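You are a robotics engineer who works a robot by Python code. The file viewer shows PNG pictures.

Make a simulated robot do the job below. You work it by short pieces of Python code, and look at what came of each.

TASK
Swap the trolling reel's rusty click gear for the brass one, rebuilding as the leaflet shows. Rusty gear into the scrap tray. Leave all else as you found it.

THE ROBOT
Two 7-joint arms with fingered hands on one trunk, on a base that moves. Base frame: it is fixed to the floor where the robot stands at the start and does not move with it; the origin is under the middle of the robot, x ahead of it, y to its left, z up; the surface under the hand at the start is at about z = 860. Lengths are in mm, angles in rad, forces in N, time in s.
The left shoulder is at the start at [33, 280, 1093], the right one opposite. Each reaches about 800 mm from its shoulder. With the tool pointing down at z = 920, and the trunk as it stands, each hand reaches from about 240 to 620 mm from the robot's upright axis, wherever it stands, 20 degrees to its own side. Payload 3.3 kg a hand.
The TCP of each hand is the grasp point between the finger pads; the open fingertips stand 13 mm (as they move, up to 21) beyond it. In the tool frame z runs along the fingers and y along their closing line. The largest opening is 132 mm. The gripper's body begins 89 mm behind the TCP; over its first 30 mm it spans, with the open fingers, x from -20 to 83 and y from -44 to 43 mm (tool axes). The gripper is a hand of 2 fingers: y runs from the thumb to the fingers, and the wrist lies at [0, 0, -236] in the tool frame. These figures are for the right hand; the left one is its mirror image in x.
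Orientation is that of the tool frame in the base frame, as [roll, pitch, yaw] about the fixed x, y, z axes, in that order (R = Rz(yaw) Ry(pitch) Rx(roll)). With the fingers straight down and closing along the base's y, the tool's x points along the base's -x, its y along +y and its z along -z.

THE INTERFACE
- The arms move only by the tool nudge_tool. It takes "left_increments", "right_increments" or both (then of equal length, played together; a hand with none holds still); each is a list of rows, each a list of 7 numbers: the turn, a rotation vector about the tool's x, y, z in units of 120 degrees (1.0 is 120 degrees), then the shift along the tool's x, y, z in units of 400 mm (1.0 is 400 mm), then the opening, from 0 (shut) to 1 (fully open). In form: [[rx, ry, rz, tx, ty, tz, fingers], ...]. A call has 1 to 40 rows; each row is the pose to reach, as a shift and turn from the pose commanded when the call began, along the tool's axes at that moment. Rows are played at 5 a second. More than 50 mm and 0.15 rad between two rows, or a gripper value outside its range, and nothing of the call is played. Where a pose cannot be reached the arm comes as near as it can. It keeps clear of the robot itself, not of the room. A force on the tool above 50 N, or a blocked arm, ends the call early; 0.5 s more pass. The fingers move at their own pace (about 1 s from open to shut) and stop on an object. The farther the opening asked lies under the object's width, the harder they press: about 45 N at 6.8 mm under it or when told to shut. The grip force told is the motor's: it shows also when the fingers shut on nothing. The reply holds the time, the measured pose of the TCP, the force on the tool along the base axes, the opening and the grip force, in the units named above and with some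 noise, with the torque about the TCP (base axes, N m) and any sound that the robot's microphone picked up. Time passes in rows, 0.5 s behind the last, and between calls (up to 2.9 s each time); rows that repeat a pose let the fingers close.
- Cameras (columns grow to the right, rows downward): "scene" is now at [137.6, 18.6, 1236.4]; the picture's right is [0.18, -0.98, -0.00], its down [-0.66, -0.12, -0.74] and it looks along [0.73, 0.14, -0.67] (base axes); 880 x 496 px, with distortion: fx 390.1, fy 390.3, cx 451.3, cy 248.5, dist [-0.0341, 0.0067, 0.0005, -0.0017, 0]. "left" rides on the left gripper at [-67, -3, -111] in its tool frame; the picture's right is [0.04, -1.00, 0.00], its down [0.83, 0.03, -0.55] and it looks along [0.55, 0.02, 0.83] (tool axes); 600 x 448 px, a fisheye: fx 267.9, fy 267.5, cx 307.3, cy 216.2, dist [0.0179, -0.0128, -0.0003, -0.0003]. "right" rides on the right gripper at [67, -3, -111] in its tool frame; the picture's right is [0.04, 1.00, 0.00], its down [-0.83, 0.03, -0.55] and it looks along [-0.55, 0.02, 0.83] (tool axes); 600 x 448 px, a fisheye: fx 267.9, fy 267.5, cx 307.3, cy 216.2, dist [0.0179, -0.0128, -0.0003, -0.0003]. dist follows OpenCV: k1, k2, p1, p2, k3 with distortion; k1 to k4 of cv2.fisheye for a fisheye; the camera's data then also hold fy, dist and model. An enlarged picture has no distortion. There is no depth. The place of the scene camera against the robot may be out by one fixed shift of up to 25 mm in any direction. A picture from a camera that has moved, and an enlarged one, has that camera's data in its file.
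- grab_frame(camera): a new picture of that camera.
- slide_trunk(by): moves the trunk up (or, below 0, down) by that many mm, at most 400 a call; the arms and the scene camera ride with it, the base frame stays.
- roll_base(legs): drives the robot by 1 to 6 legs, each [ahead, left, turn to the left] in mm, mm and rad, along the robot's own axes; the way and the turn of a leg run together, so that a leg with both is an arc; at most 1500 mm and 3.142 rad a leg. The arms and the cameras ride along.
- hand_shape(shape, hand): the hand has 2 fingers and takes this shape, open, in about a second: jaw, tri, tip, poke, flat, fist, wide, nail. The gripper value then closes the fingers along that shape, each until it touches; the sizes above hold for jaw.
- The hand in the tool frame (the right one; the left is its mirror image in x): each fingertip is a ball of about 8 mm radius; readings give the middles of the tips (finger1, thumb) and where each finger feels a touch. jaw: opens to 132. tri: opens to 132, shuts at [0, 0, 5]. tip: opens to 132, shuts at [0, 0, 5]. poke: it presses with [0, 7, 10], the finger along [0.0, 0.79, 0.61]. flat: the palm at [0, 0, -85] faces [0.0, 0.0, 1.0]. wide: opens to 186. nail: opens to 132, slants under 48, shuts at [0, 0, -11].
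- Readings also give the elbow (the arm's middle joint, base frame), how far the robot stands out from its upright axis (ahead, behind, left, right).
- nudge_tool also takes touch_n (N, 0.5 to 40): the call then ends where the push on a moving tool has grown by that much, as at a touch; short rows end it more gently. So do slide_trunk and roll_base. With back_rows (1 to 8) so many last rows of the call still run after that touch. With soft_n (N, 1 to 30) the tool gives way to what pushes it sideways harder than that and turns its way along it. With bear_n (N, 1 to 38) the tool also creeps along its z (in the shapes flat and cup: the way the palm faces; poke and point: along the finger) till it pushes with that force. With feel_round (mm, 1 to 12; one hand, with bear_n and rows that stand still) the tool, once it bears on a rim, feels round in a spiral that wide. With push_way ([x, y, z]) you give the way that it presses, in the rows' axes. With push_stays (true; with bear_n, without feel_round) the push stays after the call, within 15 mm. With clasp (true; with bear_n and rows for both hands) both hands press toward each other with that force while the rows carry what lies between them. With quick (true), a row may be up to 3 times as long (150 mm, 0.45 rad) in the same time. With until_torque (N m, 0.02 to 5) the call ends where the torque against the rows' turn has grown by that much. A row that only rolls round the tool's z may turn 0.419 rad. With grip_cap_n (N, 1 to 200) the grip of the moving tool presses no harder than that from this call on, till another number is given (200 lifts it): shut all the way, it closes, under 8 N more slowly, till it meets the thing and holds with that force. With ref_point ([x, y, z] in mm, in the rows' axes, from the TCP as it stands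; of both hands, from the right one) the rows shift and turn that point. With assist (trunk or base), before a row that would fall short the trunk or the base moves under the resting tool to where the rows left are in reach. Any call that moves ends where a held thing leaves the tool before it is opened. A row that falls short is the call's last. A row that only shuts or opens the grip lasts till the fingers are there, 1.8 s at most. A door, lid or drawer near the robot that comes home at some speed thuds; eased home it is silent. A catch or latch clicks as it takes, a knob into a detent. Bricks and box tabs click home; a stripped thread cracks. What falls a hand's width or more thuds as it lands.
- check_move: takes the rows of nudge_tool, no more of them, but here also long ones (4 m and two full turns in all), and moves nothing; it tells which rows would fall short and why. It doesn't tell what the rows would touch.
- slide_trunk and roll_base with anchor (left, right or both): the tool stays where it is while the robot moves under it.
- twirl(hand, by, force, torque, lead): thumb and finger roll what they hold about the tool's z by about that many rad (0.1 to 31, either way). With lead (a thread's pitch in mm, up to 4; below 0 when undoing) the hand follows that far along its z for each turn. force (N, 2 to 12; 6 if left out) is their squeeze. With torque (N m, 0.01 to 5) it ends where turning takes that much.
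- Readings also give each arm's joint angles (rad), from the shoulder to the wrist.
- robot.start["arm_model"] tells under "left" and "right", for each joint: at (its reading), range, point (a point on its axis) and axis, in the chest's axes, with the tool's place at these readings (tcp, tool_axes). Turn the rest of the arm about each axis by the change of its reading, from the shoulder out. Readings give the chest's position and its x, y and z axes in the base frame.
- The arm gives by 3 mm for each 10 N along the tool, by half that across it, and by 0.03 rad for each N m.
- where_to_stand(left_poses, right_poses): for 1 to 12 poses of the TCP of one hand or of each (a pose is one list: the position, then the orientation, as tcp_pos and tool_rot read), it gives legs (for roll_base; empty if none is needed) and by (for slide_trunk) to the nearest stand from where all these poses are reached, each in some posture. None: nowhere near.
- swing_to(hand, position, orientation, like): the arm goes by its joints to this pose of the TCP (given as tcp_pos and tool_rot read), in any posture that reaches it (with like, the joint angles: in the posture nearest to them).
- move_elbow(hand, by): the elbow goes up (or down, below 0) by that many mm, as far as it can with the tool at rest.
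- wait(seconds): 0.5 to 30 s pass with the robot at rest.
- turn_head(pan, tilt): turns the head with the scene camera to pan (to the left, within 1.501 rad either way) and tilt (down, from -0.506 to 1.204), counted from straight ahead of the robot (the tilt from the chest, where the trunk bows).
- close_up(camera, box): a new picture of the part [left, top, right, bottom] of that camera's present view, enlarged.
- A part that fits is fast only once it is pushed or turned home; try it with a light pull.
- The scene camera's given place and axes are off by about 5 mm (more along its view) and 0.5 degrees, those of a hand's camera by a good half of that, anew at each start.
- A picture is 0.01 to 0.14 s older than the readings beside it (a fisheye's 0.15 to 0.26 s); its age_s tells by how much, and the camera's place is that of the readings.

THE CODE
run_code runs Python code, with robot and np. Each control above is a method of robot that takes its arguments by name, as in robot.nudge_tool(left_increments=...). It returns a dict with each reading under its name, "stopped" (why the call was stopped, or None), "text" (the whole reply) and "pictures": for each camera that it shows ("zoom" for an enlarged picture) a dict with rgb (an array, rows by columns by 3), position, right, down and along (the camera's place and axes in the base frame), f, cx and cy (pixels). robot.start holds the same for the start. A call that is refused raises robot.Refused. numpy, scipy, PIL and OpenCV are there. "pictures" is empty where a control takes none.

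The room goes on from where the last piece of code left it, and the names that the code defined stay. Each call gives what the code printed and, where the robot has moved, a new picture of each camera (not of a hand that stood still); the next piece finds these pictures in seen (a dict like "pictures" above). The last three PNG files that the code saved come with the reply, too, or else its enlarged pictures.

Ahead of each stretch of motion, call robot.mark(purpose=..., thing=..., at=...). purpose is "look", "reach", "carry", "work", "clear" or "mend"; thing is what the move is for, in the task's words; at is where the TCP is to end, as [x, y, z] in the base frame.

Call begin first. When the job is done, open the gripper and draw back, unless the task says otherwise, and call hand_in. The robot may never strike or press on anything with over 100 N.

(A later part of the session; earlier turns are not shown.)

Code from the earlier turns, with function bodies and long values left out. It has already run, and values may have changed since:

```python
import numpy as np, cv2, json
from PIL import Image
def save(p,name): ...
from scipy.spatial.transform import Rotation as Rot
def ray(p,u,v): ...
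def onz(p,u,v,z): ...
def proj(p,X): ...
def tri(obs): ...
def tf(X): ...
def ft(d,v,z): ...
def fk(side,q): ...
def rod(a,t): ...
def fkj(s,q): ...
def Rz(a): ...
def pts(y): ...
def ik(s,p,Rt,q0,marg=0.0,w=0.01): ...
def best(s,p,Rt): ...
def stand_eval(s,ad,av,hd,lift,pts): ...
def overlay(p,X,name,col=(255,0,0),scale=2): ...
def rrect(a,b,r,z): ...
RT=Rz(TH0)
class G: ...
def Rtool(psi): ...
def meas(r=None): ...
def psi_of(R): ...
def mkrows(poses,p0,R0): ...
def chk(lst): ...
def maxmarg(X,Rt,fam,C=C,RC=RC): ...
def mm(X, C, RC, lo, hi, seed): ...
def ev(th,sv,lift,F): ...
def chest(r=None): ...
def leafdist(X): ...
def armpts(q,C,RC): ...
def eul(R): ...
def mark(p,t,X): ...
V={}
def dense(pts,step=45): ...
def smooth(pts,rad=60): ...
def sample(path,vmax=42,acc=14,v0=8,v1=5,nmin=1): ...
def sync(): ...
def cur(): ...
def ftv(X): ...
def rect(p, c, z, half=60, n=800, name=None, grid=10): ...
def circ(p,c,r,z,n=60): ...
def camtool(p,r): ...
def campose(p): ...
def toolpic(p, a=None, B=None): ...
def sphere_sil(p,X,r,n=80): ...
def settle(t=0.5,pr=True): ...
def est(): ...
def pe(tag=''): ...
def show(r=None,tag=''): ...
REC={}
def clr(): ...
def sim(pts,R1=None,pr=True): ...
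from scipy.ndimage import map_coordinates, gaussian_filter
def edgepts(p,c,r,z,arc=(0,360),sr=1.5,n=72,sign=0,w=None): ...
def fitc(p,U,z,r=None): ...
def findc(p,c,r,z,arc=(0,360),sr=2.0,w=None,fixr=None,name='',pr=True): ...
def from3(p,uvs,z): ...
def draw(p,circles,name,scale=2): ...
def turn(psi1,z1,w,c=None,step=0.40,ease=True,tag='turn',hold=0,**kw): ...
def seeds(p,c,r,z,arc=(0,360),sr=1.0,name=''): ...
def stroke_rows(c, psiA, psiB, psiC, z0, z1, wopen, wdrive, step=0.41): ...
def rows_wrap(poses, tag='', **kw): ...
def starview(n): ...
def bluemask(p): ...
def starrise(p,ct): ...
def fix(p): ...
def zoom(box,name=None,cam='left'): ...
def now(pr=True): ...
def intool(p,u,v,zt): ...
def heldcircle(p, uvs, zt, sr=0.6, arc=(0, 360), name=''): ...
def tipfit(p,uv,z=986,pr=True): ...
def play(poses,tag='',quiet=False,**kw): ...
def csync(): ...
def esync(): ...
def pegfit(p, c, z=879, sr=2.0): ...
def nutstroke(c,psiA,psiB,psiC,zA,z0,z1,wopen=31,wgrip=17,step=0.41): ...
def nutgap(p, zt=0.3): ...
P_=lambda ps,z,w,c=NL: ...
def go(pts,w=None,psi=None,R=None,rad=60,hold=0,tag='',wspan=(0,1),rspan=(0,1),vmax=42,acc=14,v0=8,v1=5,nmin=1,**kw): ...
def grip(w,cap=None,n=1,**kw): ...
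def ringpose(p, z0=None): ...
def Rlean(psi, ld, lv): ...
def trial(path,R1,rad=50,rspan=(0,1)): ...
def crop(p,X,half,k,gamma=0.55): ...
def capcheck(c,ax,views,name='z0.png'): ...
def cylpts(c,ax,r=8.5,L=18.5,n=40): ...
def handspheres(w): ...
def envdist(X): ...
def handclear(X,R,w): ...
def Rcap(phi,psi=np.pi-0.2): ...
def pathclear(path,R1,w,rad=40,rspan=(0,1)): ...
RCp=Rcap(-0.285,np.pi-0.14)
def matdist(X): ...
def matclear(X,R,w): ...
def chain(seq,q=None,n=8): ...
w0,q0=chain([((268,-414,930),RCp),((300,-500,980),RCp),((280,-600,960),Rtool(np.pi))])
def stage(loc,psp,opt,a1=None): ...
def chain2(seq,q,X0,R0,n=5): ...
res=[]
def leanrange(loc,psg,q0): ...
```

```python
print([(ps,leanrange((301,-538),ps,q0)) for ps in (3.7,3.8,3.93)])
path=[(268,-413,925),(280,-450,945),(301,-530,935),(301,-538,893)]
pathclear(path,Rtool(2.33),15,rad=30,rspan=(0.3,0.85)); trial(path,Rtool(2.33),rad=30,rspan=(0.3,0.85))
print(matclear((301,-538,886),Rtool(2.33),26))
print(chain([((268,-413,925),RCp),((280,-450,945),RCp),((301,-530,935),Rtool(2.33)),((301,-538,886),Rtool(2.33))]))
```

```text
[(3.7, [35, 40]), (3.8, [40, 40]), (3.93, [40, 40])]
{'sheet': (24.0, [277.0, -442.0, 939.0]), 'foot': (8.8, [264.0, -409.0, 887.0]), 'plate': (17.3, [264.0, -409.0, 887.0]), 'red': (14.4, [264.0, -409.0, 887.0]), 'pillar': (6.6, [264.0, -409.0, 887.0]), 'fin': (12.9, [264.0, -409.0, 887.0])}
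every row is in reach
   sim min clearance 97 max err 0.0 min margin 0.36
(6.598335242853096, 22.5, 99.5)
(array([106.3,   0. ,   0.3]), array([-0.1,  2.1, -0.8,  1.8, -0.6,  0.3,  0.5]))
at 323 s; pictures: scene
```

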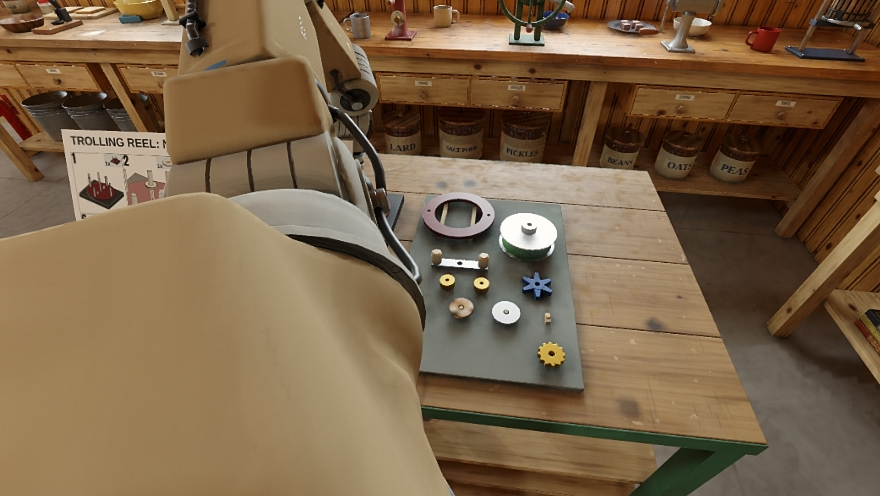

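```python
mark('mend','black cap (fell on the bench)',(301,-538,886))
path=[(268,-413,922),(284,-455,942),(301,-530,932),(301,-538,893)]
pathclear(path,Rtool(2.33),15,rad=30,rspan=(0.4,0.88))
r=go(path,R=Rtool(2.33),rad=30,rspan=(0.4,0.88),vmax=24,acc=7,v0=4,v1=4)
if not r['stopped']:
    r=go([(301,-538,883)],vmax=1.6,v0=1.6,v1=1.6,touch_n=1.2)
clr(); settle(); z=zoom([260,145,360,245],'z1.png')
```

```text
{'sheet': (29.1, [274.0, -429.0, 929.0]), 'foot': (8.9, [264.0, -409.0, 887.0]), 'plate': (17.3, [264.0, -409.0, 887.0]), 'red': (14.4, [264.0, -409.0, 887.0]), 'pillar': (6.6, [264.0, -409.0, 887.0]), 'fin': (13.0, [264.0, -409.0, 887.0])}
 t326.1 tcp [ 301.  -538.3  893.8] psi 2.343 lean 0.003 -0.000 F [-0.1  0.4 -0.1] M [0.0, 0.0, 0.02] w 14.2 gf 3.2
   > left_touch: [[-0.1, 10.5, 2.6], [-1.3, -5.8, 2.6]]
 t328.4 tcp [ 302.4 -538.3  883.2] psi 2.335 lean 0.001 -0.000 F [-0.7 -1.4  1.5] M [-0.0, 0.02, -0.01] w 14.3 gf 4.2
   > left_touch: [[-0.3, 10.2, 4.2], [-0.6, -6.0, 2.9]]
   > stopped in row 7 (left hand): the force on the tool changed by as much as was asked; the commanded pose now lies on the row's line, as far along as the tool got
   leaflet clearance upper/fore/wrist/hand [213, 118, 108, 110] elbow [ 182. -458. 1343.] q [-0.127, 2.077, -0.808, 1.805, -0.539, 0.298, 0.538]
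 t328.9 tcp [ 302.4 -538.4  883.3] psi 2.335 lean 0.002 -0.001 F [-0.5  0.   1.2] M [-0.0, 0.04, 0.02] w 14.3 gf 3.7
   > left_touch: [[-0.3, 10.0, 4.6], [-1.2, -5.9, 2.9]]
   cam-tcp [ 301.7 -538.   883.5] psi 2.3374 lean 0.0030 0.0007 cmd [ 302.4 -538.3  883.2]
at 329 s; pictures: scene, left, z1.png
```

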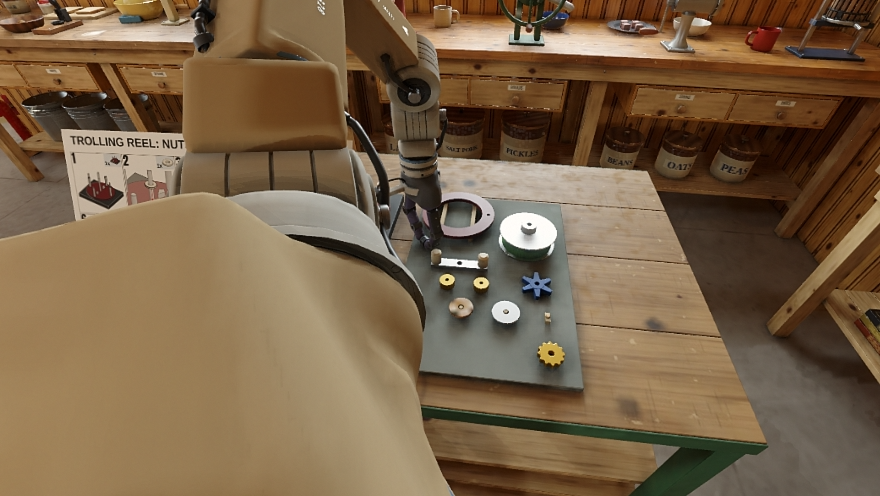

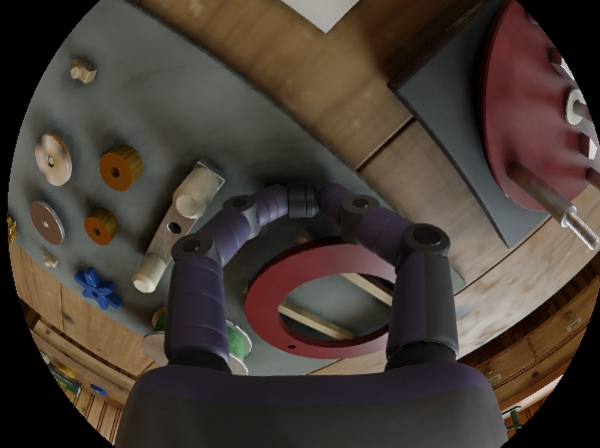

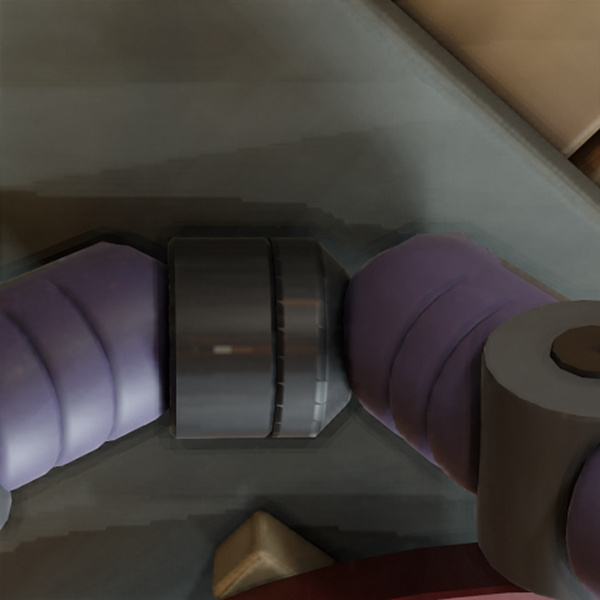

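```python
mark('clear','black cap',(302.4,-538.3,884))
c=cur()
r=play([(ft(c[0],c[1],c[2]+0.4),G.cmd[1],w/132) for w in (15,18,22,26)],'open')
settle(); z=zoom([260,145,360,245],'z1.png'); V['cap_mat']=z; REC['cap_mat']=cur()
```

```text
open t330.2 tcp [ 302.7 -538.1  883.5] psi 2.335 lean 0.002 -0.001 F [ 0. -0.  0.] M [0.03, -0.01, -0.02] w 25.0 gf 0.0
 t330.8 tcp [ 302.7 -538.1  883.5] psi 2.335 lean 0.002 -0.001 F [ 0.1  0.1 -0.1] M [0.02, 0.01, -0.02] w 25.5 gf 0.1
   cam-tcp [ 301.9 -537.8  883.8] psi 2.3373 lean 0.0031 0.0008 cmd [ 302.4 -538.3  883.6]
at 331 s; pictures: scene, left, z1.png
```

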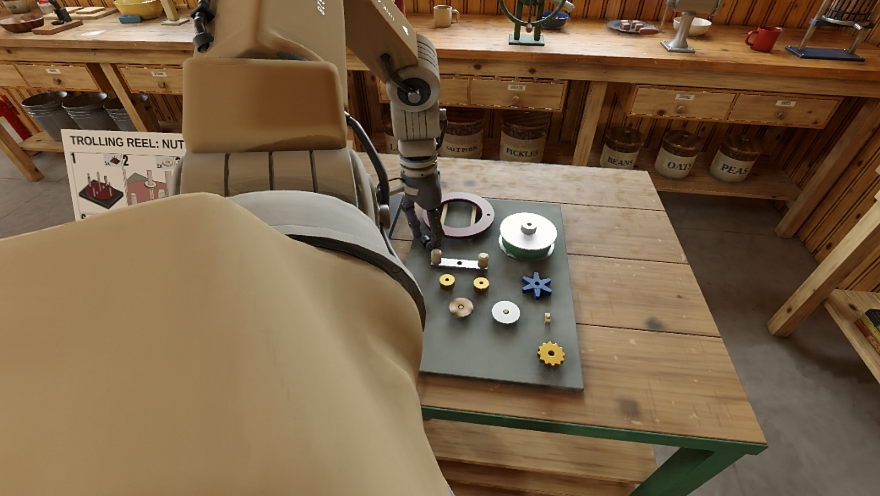

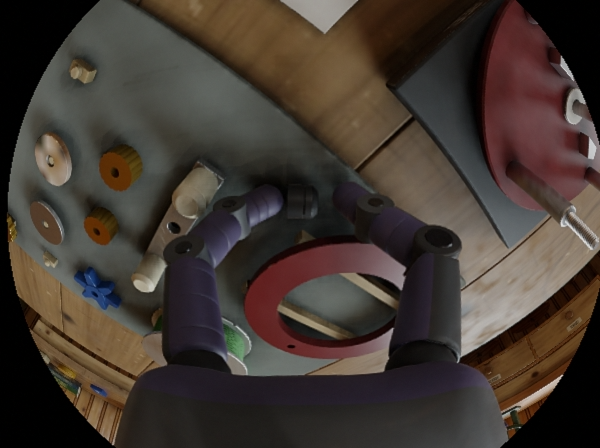

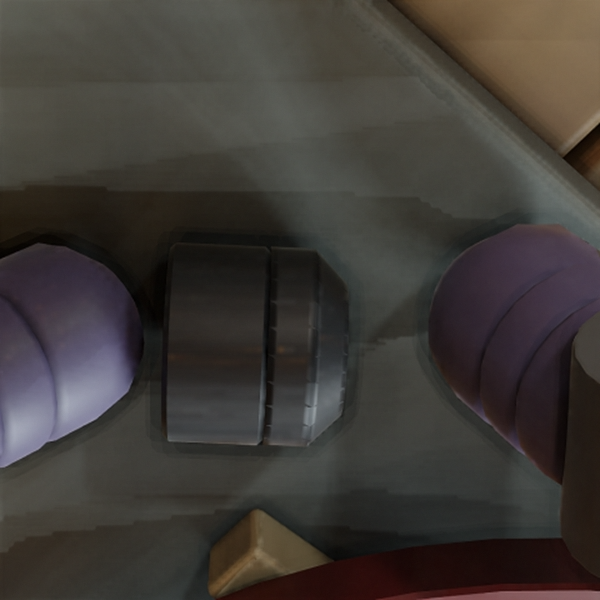

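```python
import os
print([f for f in sorted(os.listdir('.')) if f.endswith('.png')])
def big(p,name,g=0.7):
    Image.fromarray(np.clip((p['rgb']/255.)**g*270,0,255).astype(np.uint8)).save(name)
big(V['F2'],'a1.png'); big(V['gear_grip'],'a2.png'); big(V['gear_up'],'a3.png')
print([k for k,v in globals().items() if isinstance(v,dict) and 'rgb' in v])
```

```text
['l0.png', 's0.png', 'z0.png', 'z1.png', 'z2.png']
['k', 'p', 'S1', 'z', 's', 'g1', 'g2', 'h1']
at 331 s; pictures: a1.png, a2.png, a3.png
```

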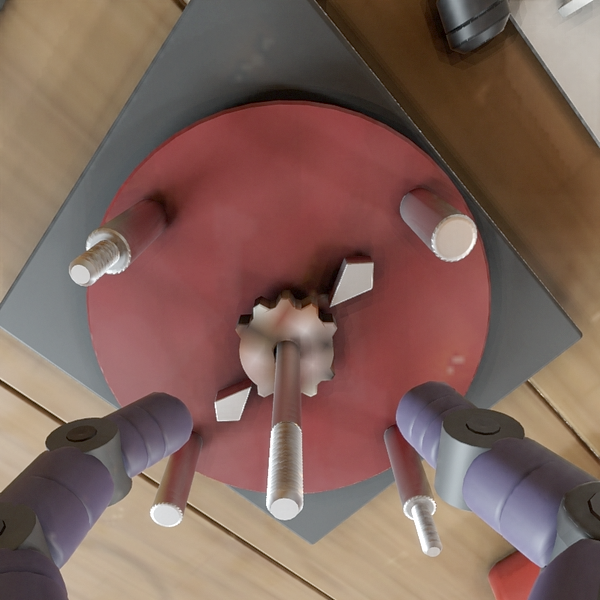

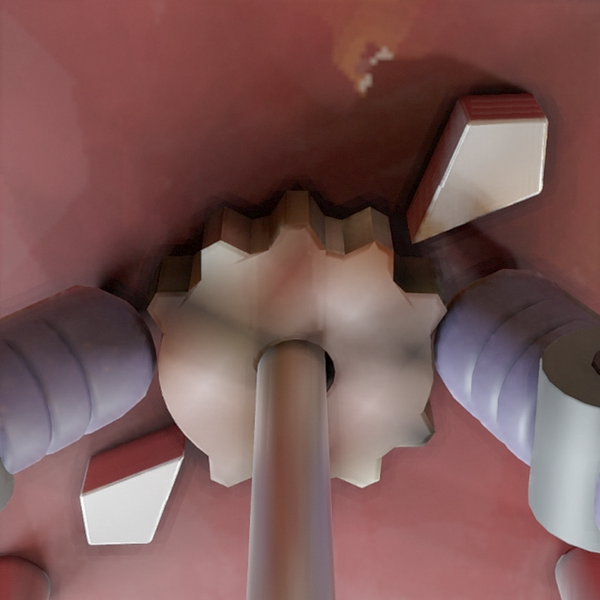

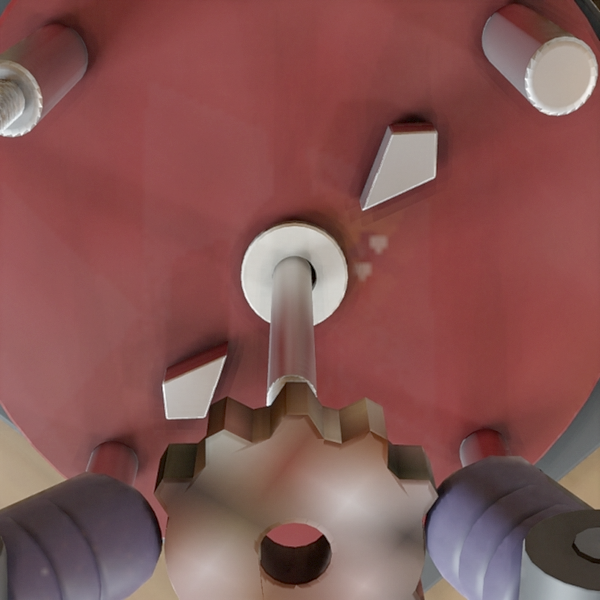

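```python
zs=zoom([522,325,582,385],'z1.png',cam='scene')
im=zs['rgb'].astype(float); m=(im[...,0]-im[...,2]>70)&(im[...,0]>150)
ys,xs=np.nonzero(m); print(xs.mean(),ys.mean())
c=tf(onz(zs,xs.mean(),ys.mean(),885.5)); print(c)
t=np.radians(np.arange(0,360,3)); 
for rr in (16.5,17.5):
    uv=proj(zs,ftv(np.c_[c[0]+rr*np.cos(t),c[1]+rr*np.sin(t),np.full(len(t),885.5)])); val=map_coordinates(im[...,0],[uv[:,1],uv[:,0]],order=1)
    h=(val*np.exp(1j*12*t)).sum(); print(rr,'tooth phase deg',np.degrees(np.angle(h))/12,abs(h)/len(t))
```

```text
433.67899724854783 234.44237236319168
[  87.1 -745.1  885.5]
16.5 tooth phase deg 3.6495553488163046 23.185287880637972
17.5 tooth phase deg 3.7343931856350068 34.49286390157724
at 331 s; pictures: z1.png
```

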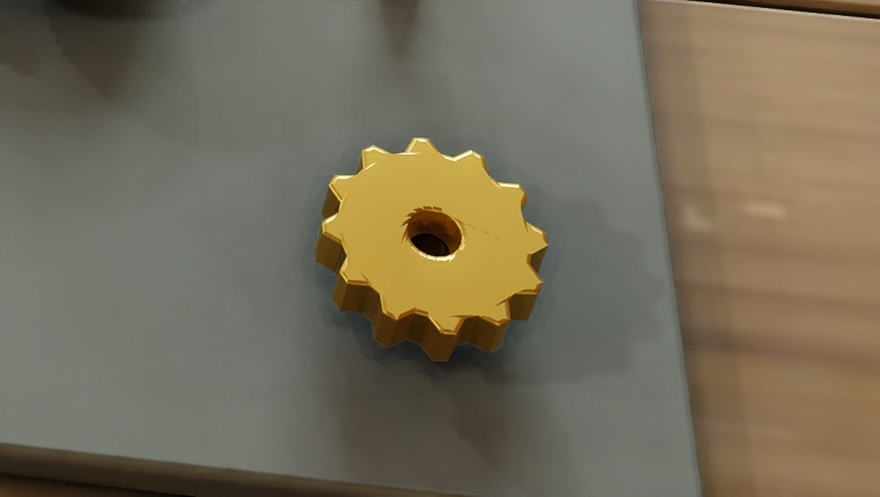

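```python
for ps in (1.897,2.42,2.944,3.468):
    path=[(302,-538,935),(200,-680,950),(86,-759,945),(86,-759,888)]
    print(ps,matclear((86,-759,887),Rtool(ps),50)); trial(path,Rtool(ps),rad=40,rspan=(0.15,0.8))
```

```text
1.897 (5.799999999999976, 23.5, 100.5)
every row is in reach
   sim min clearance 112 max err 0.0 min margin 0.02
2.42 (5.800000000000033, 23.5, 100.5)
every row is in reach
   sim min clearance 112 max err 0.0 min margin 0.02
2.944 (5.799999999999962, 23.5, 100.5)
every row is in reach
   sim min clearance 112 max err 0.0 min margin 0.02
3.468 (5.799999999999947, 23.5, 100.5)
every row is in reach
   sim min clearance 112 max err 0.0 min margin 0.02
at 331 s; pictures: scene
```

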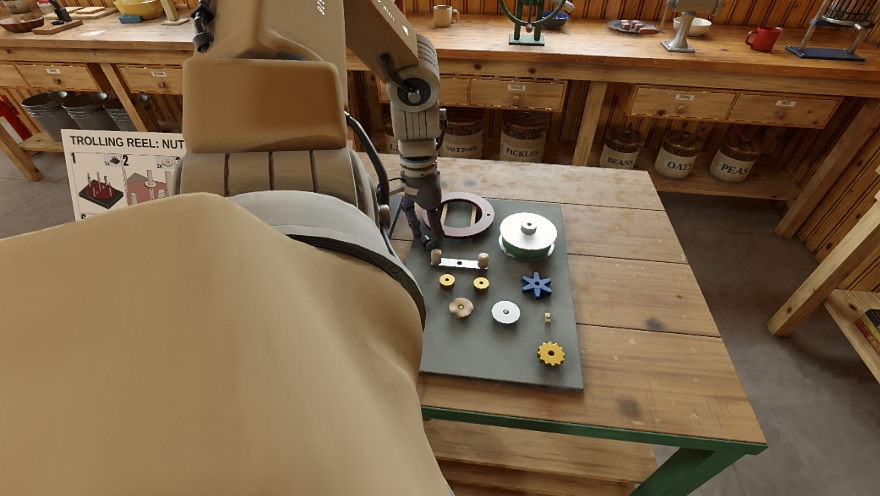

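```python
mark('reach','brass gear',(86,-759,887))
r=go([(302,-538,937),(200,-680,948),(88,-757,940),(86,-759,908)],psi=2.944,w=52,rad=35,rspan=(0.18,0.8),wspan=(0.05,0.7),v0=5)
clr(); settle(); z=zoom([245,115,375,245],'z1.png'); V['bg1']=z
```

```text
t333.5 tcp [  88.  -760.8  908. ] psi 2.953 lean 0.004 0.002 F [ 0.7 -0.7  0.2] M [0.0, -0.01, -0.02] w 51.2 gf 0.1
   leaflet clearance upper/fore/wrist/hand [252, 274, 309, 284] elbow [ 177. -634. 1343.] q [-0.897, 2.398, 0.543, 2.285, -0.873, 0.033, 2.239]
 t334.0 tcp [  88.  -760.7  907.7] psi 2.952 lean 0.003 -0.001 F [ 0.1 -0.2 -0.5] M [-0.0, 0.04, 0.01] w 51.2 gf 0.2
   cam-tcp [  86.8 -760.5  907.4] psi 2.9510 lean 0.0023 0.0021 cmd [  86. -759.  908.]
at 334 s; pictures: scene, left, z1.png
```

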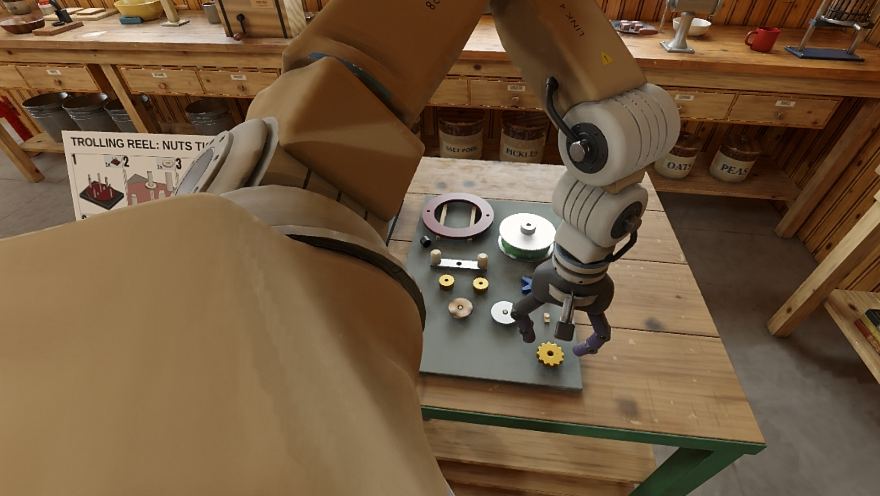

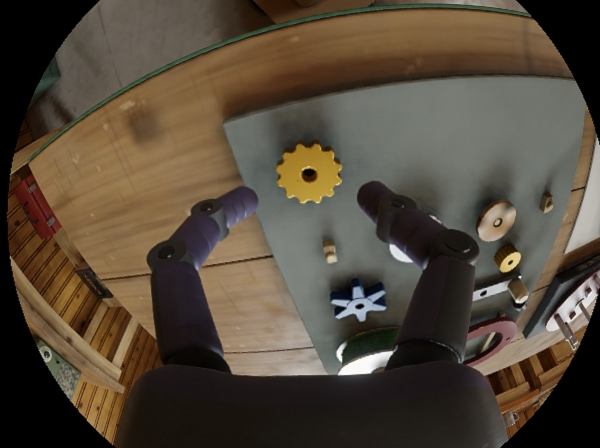

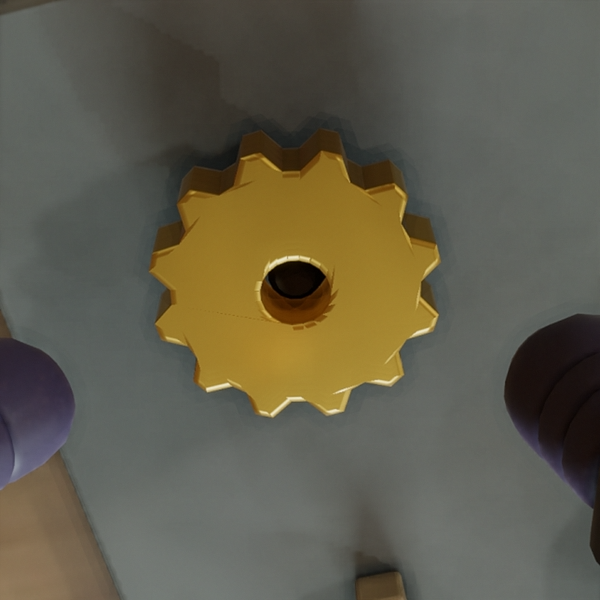

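```python
tips=[(252,153),(330,151),(398,187),(440,255),(436,322),(400,378),(337,412),(266,417),(200,386),(158,330),(152,263),(181,198)]
for zz in (878.5,882,885.5,888):
    c,r_,e=fitc(z,np.array(tips,float),zz); ch,rh,U=findc(z,c,4.6,zz,sr=0.8,pr=False)
    X=np.array([tf(onz(z,u,v,zz))[:2] for u,v in tips])-c; ph=np.degrees(np.angle(np.exp(12j*np.arctan2(X[:,1],X[:,0])).sum()))/12
    print(zz,c,round(r_,2),'hole',ch,round(rh,2),'phase',round(ph,1))
# bottom edge of the two near teeth gives the thickness
for (u,v),(u2,v2) in (((252,153),(252,131)),((330,151),(330,129))):
    for zz in (878.5,885.5):
        X=onz(z,u,v,zz); o,d=ray(z,u2,v2); t=((X-o)[:2]@d[:2])/(d[:2]@d[:2]); print(zz,'bottom',(o+t*d)[2])
# the rusty gear on the reel for comparison
zr=V['gear_grip']; print([np.round(np.linalg.norm(tf(onz(zr,u,v,904.5))[:2]-tf(onz(zr,296,372,904.5))[:2]),1) for u,v in [(296,226),(380,243),(218,243),(155,298),(445,295),(225,484),(368,486)]])
for k in V:
    p=V[k]
    if isinstance(p,dict) and 'rgb' in p and p.get('model') is None and k!='bg1':
        uv=proj(p,ft(86,-759,885))[0]
        if 0<uv[0]<p['rgb'].shape[1] and 0<uv[1]<p['rgb'].shape[0] and (ft(86,-759,885)-p['position'])@p['along']>0: print(k,uv,tf(p['position']),p['f'])
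```

```text
878.5 [  84.3 -758.9] 19.74 hole [  84.3 -759. ] 4.72 phase 4.1
882 [  82.7 -758.5] 19.26 hole [  82.7 -758.6] 4.6 phase 4.1
885.5 [  81.1 -758.2] 18.78 hole [  81.1 -758.3] 4.49 phase 4.1
888 [  80. -758.] 18.43 hole [  80. -758.] 4.4 phase 4.1
878.5 bottom 869.6426106272588
885.5 bottom 877.0764002591999
878.5 bottom 869.6582746638696
885.5 bottom 877.0912971514084
[np.float64(18.2), np.float64(18.5), np.float64(18.3), np.float64(18.4), np.float64(19.2), np.float64(18.3), np.float64(18.6)]
a_rests [196.2 535.9] [ 205.  -651.3 1242.6] 844.5
at 334 s; pictures: none, as the robot has not moved
```

```python
p=V['a_rests']; im=Image.fromarray(p['rgb']).crop((146,486,246,586)).resize((700,700),Image.BICUBIC); im.save('a1.png')
zs2=zoom([510,305,590,385],'a2.png',cam='scene')
```

```text
at 334 s; pictures: a1.png, a2.png
```

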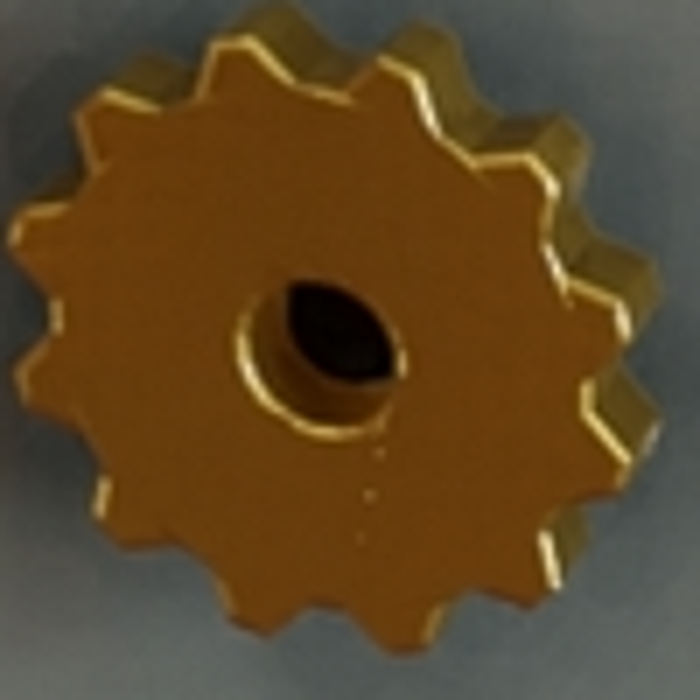

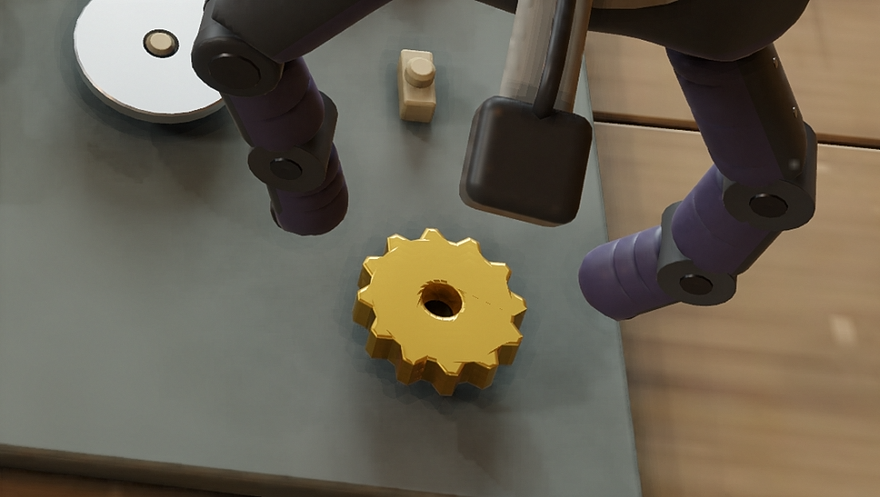

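```python
ua=(146+321/7-0.5,486+358/7-0.5)
X,e=tri([(z,295,291),(V['a_rests'],*ua)]); print('hand+earlier',tf(X),e)
# scene camera offset from the peg r4 and the steel washer's peg
zp=zoom([300,220,360,280],'a1.png'); 
for nm,uv,zz in (('r4',(420,67),884),('sw peg',(160,41),884)):
    print(nm,tf(onz(zs2,*uv,zz)))
for zz in (878.5,885.5): print('gear scene',tf(onz(zs2,441,300,zz)), 'r',np.linalg.norm(tf(onz(zs2,357,295,zz))-tf(onz(zs2,526,306,zz)))/2)
```

```text
hand+earlier [  82.7 -759.4  882. ] [0.8, 0.8]
r4 [ 154.7 -744.1  884. ]
sw peg [ 154.8 -679.5  884. ]
gear scene [  91.8 -746.5  878.5] r 19.384516058260672
gear scene [  87.3 -745.1  885.5] r 19.107424752547352
at 334 s; pictures: a1.png
```

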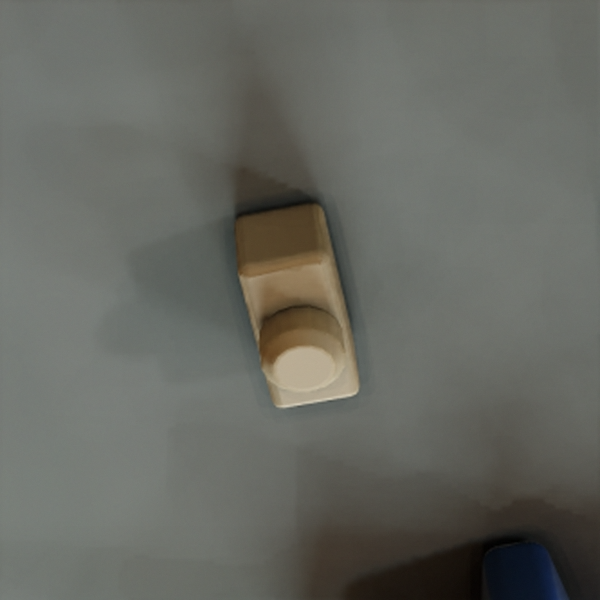

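```python
cand=[]
for k in V:
    p=V[k]
    if isinstance(p,dict) and 'rgb' in p:
        X=ft(83,-759,882); d=X-p['position']
        if d@p['along']<=0: continue
        uv=proj(p,X)[0]
        if 0<uv[0]<p['rgb'].shape[1] and 0<uv[1]<p['rgb'].shape[0]:
            dd=RT.T@d; print(k,uv,tf(p['position']),p['f'],'dist %.0f'%np.linalg.norm(d),'elev %.0f'%np.degrees(np.arcsin(-dd[2]/np.linalg.norm(dd)))); cand.append((k,uv))
tiles=[]
for k,uv in cand[:24]:
    p=V[k]; s=max(20,int(p['f']*45/np.linalg.norm(ft(83,-759,882)-p['position'])))
    t=Image.fromarray(p['rgb']).crop((int(uv[0])-s,int(uv[1])-s,int(uv[0])+s,int(uv[1])+s)).resize((200,200),Image.BICUBIC); t=np.array(t); cv2.putText(t,k,(3,14),0,0.5,(0,255,0),1); tiles.append(t)
while len(tiles)%6: tiles.append(np.zeros((200,200,3),np.uint8))
Image.fromarray(np.vstack([np.hstack(tiles[i:i+6]) for i in range(0,len(tiles),6)])).save('a1.png')
```

```text
a_rests [191.1 534. ] [ 205.  -651.3 1242.6] 844.5 dist 396 elev 66
c [174.  339.4] [ 366.3 -317.3 1120.8] 267.9 dist 577 elev 24
d [168.4 350.6] [ 368.9 -318.5 1095.8] 267.9 dist 567 elev 22
e [169.3 349.8] [ 370.3 -316.4 1100.1] 267.9 dist 571 elev 22
f [170.4 344.6] [ 370.1 -316.3 1112.4] 267.9 dist 576 elev 24
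g [511.3 290.7] [ 435.1 -388.8 1130.1] 267.9 dist 568 elev 26
h [510.7 290.9] [ 435.1 -388.6 1131.4] 267.9 dist 569 elev 26
i [459.7 337.8] [ 319.2 -612.5 1001.6] 267.9 dist 303 elev 23
j [407.3 356.5] [ 426.4 -352.7 1115.1] 267.9 dist 581 elev 24
k [409.1 371. ] [ 426.9 -354.  1081.5] 267.9 dist 568 elev 21
l [285.4 386. ] [ 402.6 -326.8 1079.1] 267.9 dist 573 elev 20
r [170.  348.3] [ 372.2 -317.2 1098.9] 267.9 dist 571 elev 22
cap2 [ 2.7 87.2] [ 237.8 -407.  1053.1] 267.9 dist 421 elev 24
bg1 [293.  295.2] [  19.5 -745.  1021.4] 1156.6 dist 154 elev 65
at 334 s; pictures: a1.png
```

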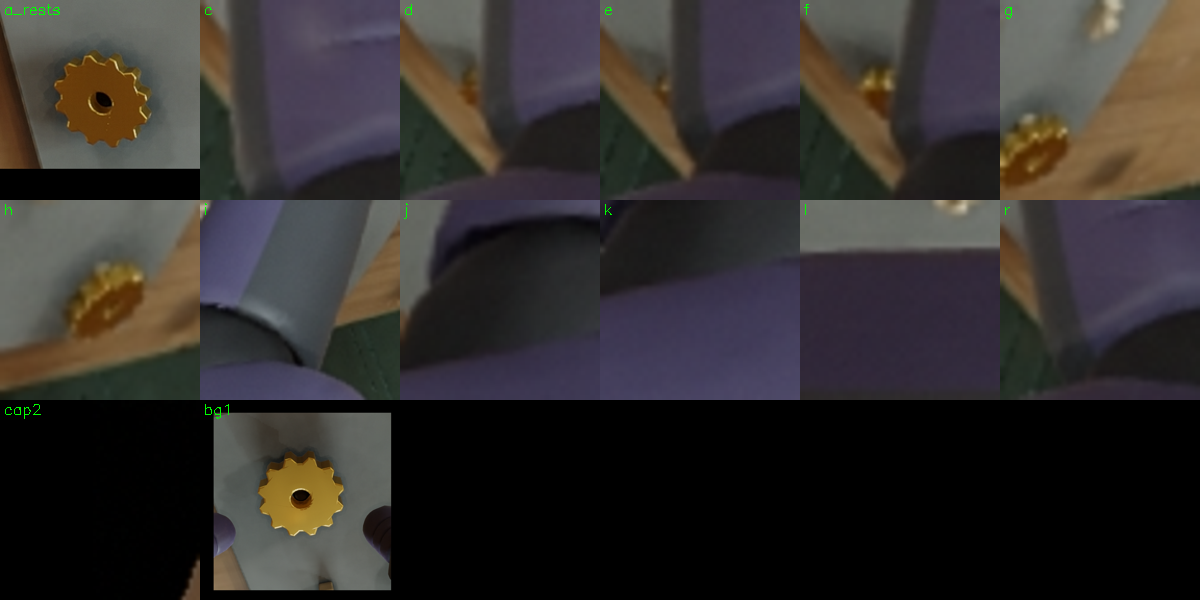

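```python
csync(); XG=(81.5,-758.3,886.0); mark('reach','brass gear',XG)
r=go([(82,-758.4,897),XG],psi=2.944,w=46,rad=10,vmax=6,acc=2,v0=4,v1=2,touch_n=2.5)
settle(); z=zoom([245,125,375,255],'z1.png'); V['bg2']=z
def gearfit(p,zz,c0=None):
    t,R=campose(p); c=tf(t)[:2] if c0 is None else c0
    ch,rh,U=findc(p,c,4.5,zz,sr=1.5,pr=False); X=np.array([intool(p,u,v,t[2]-zz)[:2] for u,v in U]); s=np.linalg.lstsq(np.c_[2*X,np.ones(len(X))],(X**2).sum(1),rcond=None)[0]
    print('hole',ch,round(rh,2),'in tool',s[:2]); return ch,rh
ch,rh=gearfit(z,885.5); draw(z,[(ch,rh,885.5),(ch,18.8,885.5)],'z1.png',1)
```

```text
t335.4 tcp [  80.7 -760.1  887.2] psi 2.952 lean 0.003 0.000 F [-0.3  0.4 -0.7] M [-0.01, 0.03, 0.0] w 43.7 gf 0.1
 t335.9 tcp [  80.8 -760.   887.4] psi 2.952 lean 0.003 -0.001 F [ 0.5 -0.  -0.4] M [0.0, -0.02, -0.01] w 44.9 gf 0.0
   cam-tcp [  81.7 -759.6  887.8] psi 2.9507 lean 0.0018 0.0007 cmd [  81.5 -758.3  886. ]
hole [  82.9 -759.7] 4.62 in tool [ 1.3 -0.2]
at 336 s; pictures: scene, left, z1.png
```

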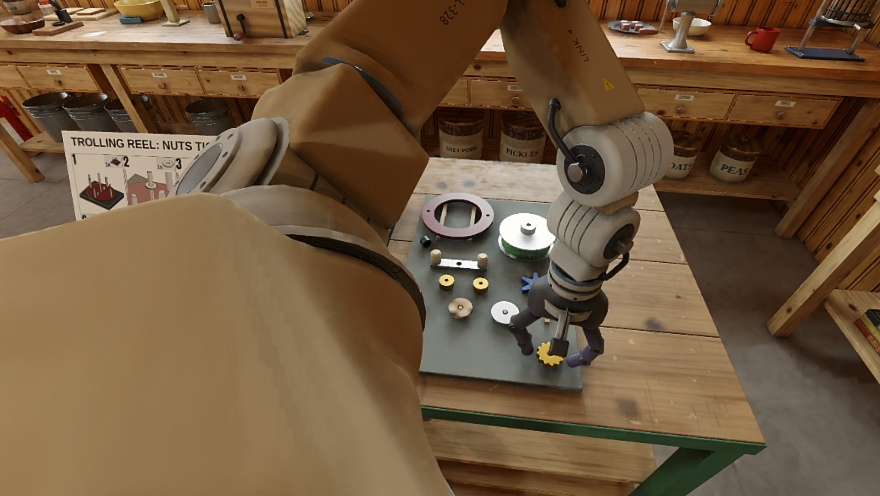

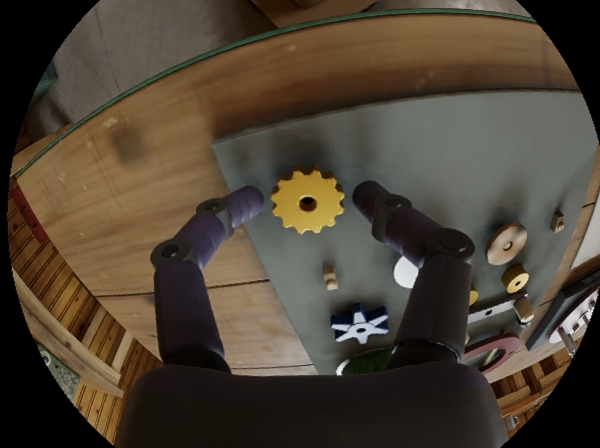

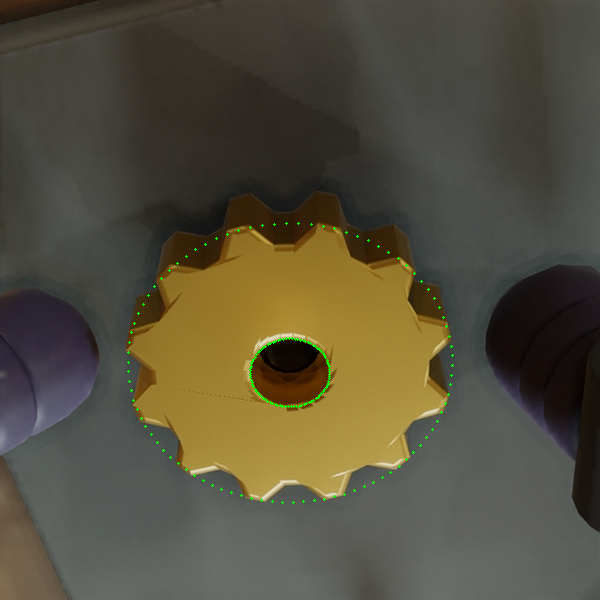

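```python
c=cur()+[1.0,-0.2,-1.3]
r=play([(ft(*c),G.cmd[1],42/132),(ft(*c),G.cmd[1],40/132)]+[(ft(*c),G.cmd[1],27/132)]*3,'grip',grip_cap_n=5)
settle(); z=zoom([245,125,375,255],'z1.png'); V['bg3']=z; ch,rh=gearfit(z,885.5)
```

```text
grip t337.3 tcp [  83.2 -759.7  885.9] psi 2.952 lean 0.003 0.000 F [-0.1 -0.   0.4] M [0.03, -0.0, -0.01] w 33.6 gf 4.6
   > left_touch: [[0.5, 17.8, 4.0], [0.0, -19.0, 5.2]]
 t337.8 tcp [  83.2 -759.7  885.9] psi 2.952 lean 0.003 0.000 F [0.1 0.3 0.1] M [-0.03, -0.02, 0.0] w 33.6 gf 4.9
   > left_touch: [[0.4, 18.4, 5.5], [0.2, -18.2, 5.1]]
   cam-tcp [  83.  -759.6  885.1] psi 2.9509 lean 0.0027 0.0026 cmd [  82.5 -758.5  884.7]
hole [  82.2 -758.7] 4.61 in tool [-0.8 -0.8]
at 338 s; pictures: scene, left, z1.png
```

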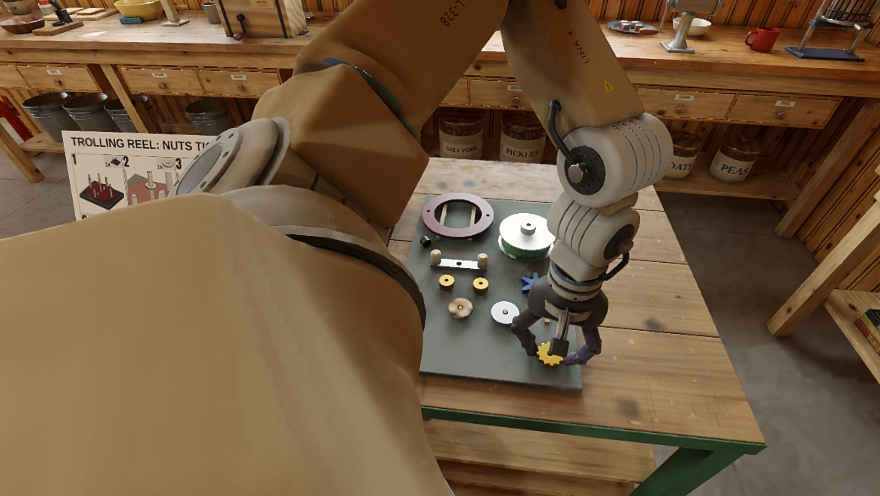

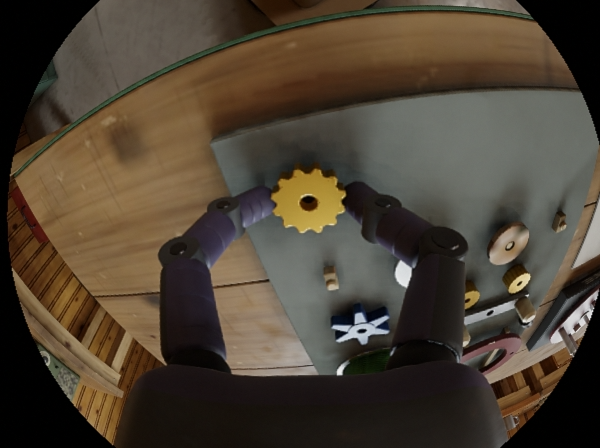

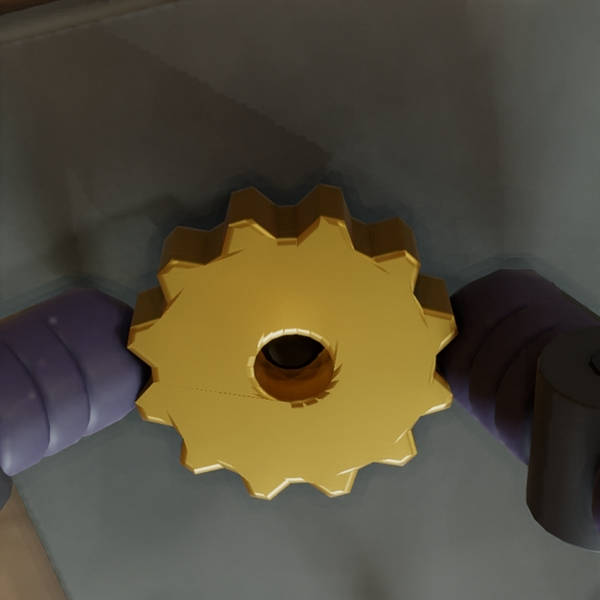

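```python
mark('carry','brass gear',(366.5,-385.4,906))
c=cur(); r=go([(c[0],c[1],912)],vmax=10,acc=3,v0=2,v1=8)
z=zoom([245,125,375,255],'z1.png'); V['bg4']=z
path=[(90,-757,945),(250,-680,1000),(350,-590,1022),(366.5,-450,1022),(366.5,-385.4,1018)]
trial(path,Rtool(np.radians(210)),rad=60,rspan=(0.1,0.8)); pathclear(path,Rtool(np.radians(210)),34,rad=60,rspan=(0.1,0.8))
```

```text
t339.2 tcp [  83.9 -760.1  912.9] psi 2.952 lean 0.003 -0.001 F [-0.  -0.2  0.1] M [0.01, 0.01, 0.03] w 33.6 gf 5.6
   > left_touch: [[0.2, 18.1, 4.9], [-0.1, -18.9, 4.2]]
every row is in reach
   sim min clearance 152 max err 0.0 min margin 0.11
{'sheet': (69.5, [365.0, -445.0, 1021.0]), 'foot': (168.6, [366.0, -385.0, 1018.0]), 'plate': (124.5, [366.0, -385.0, 1018.0]), 'red': (114.5, [366.0, -385.0, 1018.0]), 'pillar': (20.1, [366.0, -405.0, 1019.0]), 'fin': (136.7, [366.0, -385.0, 1018.0])}
at 339 s; pictures: scene, left, z1.png
```

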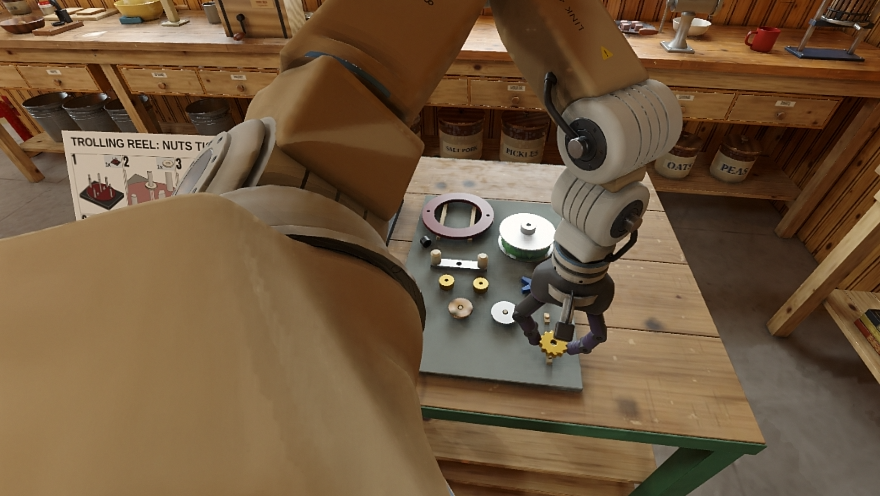

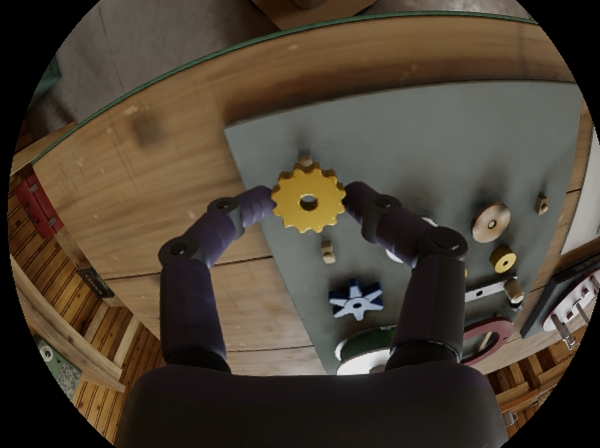

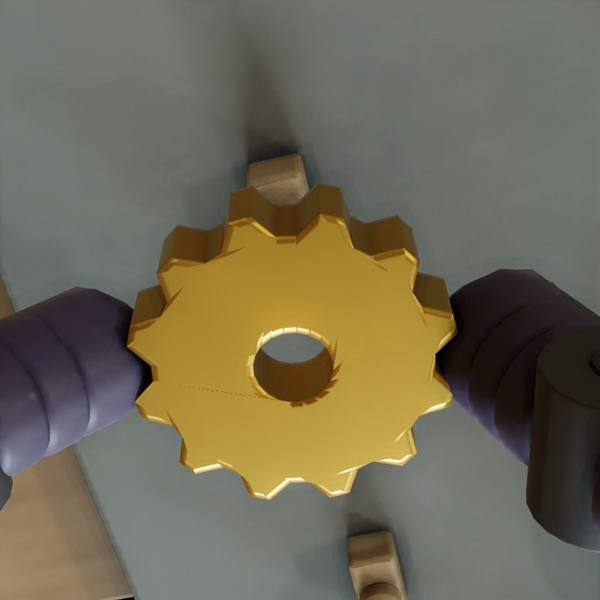

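```python
PSG=np.radians(210)
path=[(90,-757,950),(250,-680,1010),(350,-590,1035),(366.5,-450,1038),(366.5,-385.4,1036)]
r=go(path,psi=PSG,rad=60,rspan=(0.1,0.8),vmax=36,acc=9); clr(); settle()
z=zoom([255,130,365,240],'z1.png'); V['bg5']=z; print(proj(z,ft(366.5,-385.4,986)))
```

```text
t343.7 tcp [ 363.  -385.5 1037.7] psi -2.609 lean 0.001 -0.002 F [-0.9  0.2 -0.3] M [-0.02, -0.0, 0.0] w 33.5 gf 5.2
   > left_touch: [[0.1, 18.5, 5.0], [-0.6, -18.0, 4.7]]
   leaflet clearance upper/fore/wrist/hand [238, 225, 215, 151] elbow [ 144. -396. 1361.] q [0.365, 2.152, -1.026, 1.18, -1.206, 0.73, 1.012]
 t344.2 tcp [ 363.1 -385.7 1037.8] psi -2.609 lean 0.001 -0.002 F [ 0.2 -0.2 -0.8] M [0.02, 0.0, 0.0] w 33.5 gf 5.1
   > left_touch: [[0.2, 18.2, 5.0], [-0.1, -17.9, 5.6]]
   cam-tcp [ 362.3 -384.5 1036.8] psi -2.6098 lean 0.0023 -0.0006 cmd [ 366.5 -385.4 1036. ]
[[265.5 228.5]]
at 344 s; pictures: scene, left, z1.png
```

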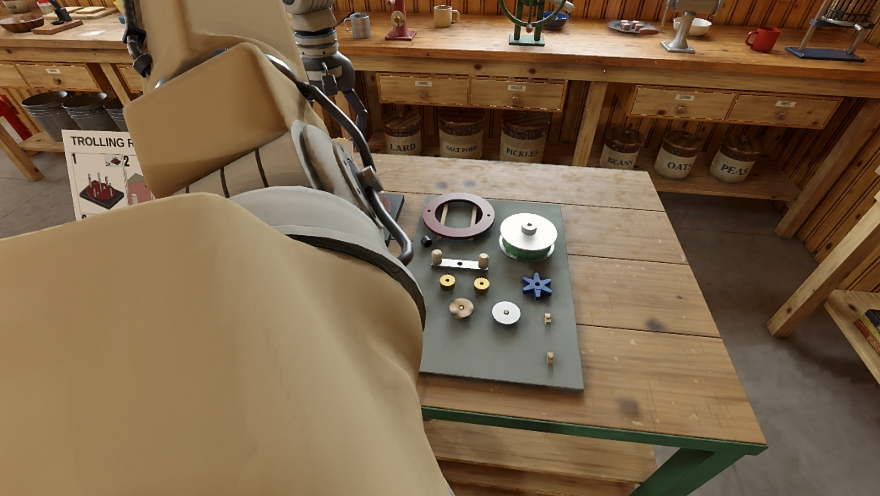

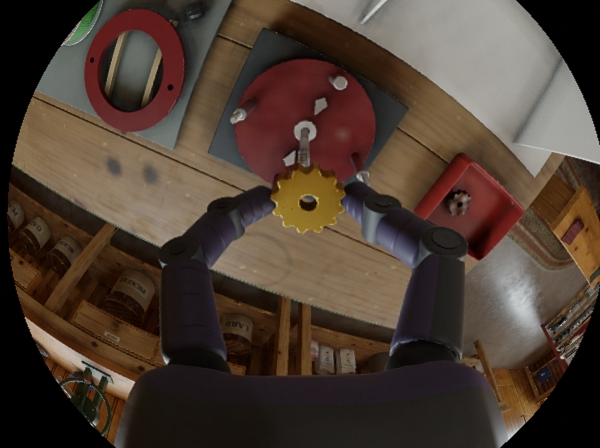

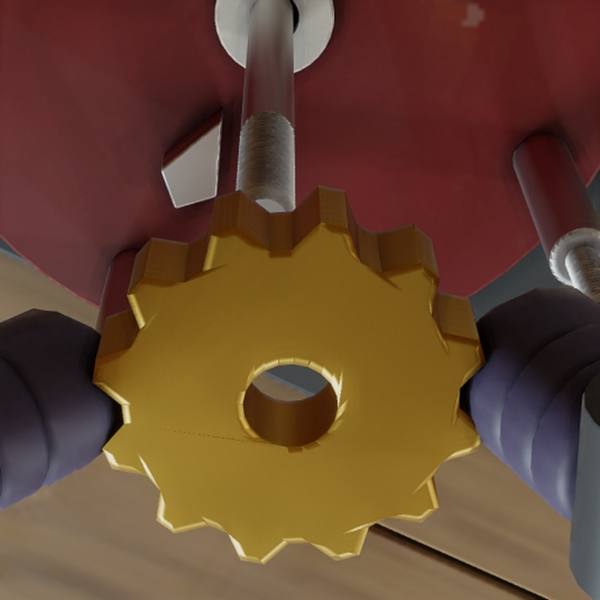

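```python
zt_=zoom([284,150,324,190],'a1.png')
zs_=zoom([215,70,395,250],'a2.png')
print(proj(zt_,ft(366.5,-385.4,986)),proj(zs_,[ft(366.5,-445.2,955.5),ft(366.6,-325.8,955.5),ft(307.3,-385.5,937.5)]))
def holepose(p,r0=4.6,zt=0.3,c0=(0,0)):
    t,R=campose(p); zw=t[2]-zt; c=tf(t+R@np.array([c0[0],c0[1],zt]))[:2]
    c,r,U=findc(p,c,r0,zw,sr=1.2,pr=False); X=np.array([intool(p,u,v,zt)[:2] for u,v in U]); s=np.linalg.lstsq(np.c_[2*X,np.ones(len(X))],(X**2).sum(1),rcond=None)[0]
    print('   hole in tool',s[:2].round(2).tolist(),'r %.2f'%np.sqrt(s[2]+s[0]**2+s[1]**2),'world',c.round(2).tolist()); return s[:2],c
holepose(V['bg3']);holepose(V['bg4']);holepose(z)
```

```text
[[297.  300.5]] [[ 81.1 198.3]
 [485.6 407.1]
 [412.7  78.6]]
   hole in tool [-0.39, -0.76] r 4.68 world [82.63, -758.83]
   hole in tool [-0.62, -0.76] r 4.77 world [83.41, -759.26]
   hole in tool [-0.72, -0.35] r 4.56 world [361.54, -384.54]
at 344 s; pictures: a1.png, a2.png
```

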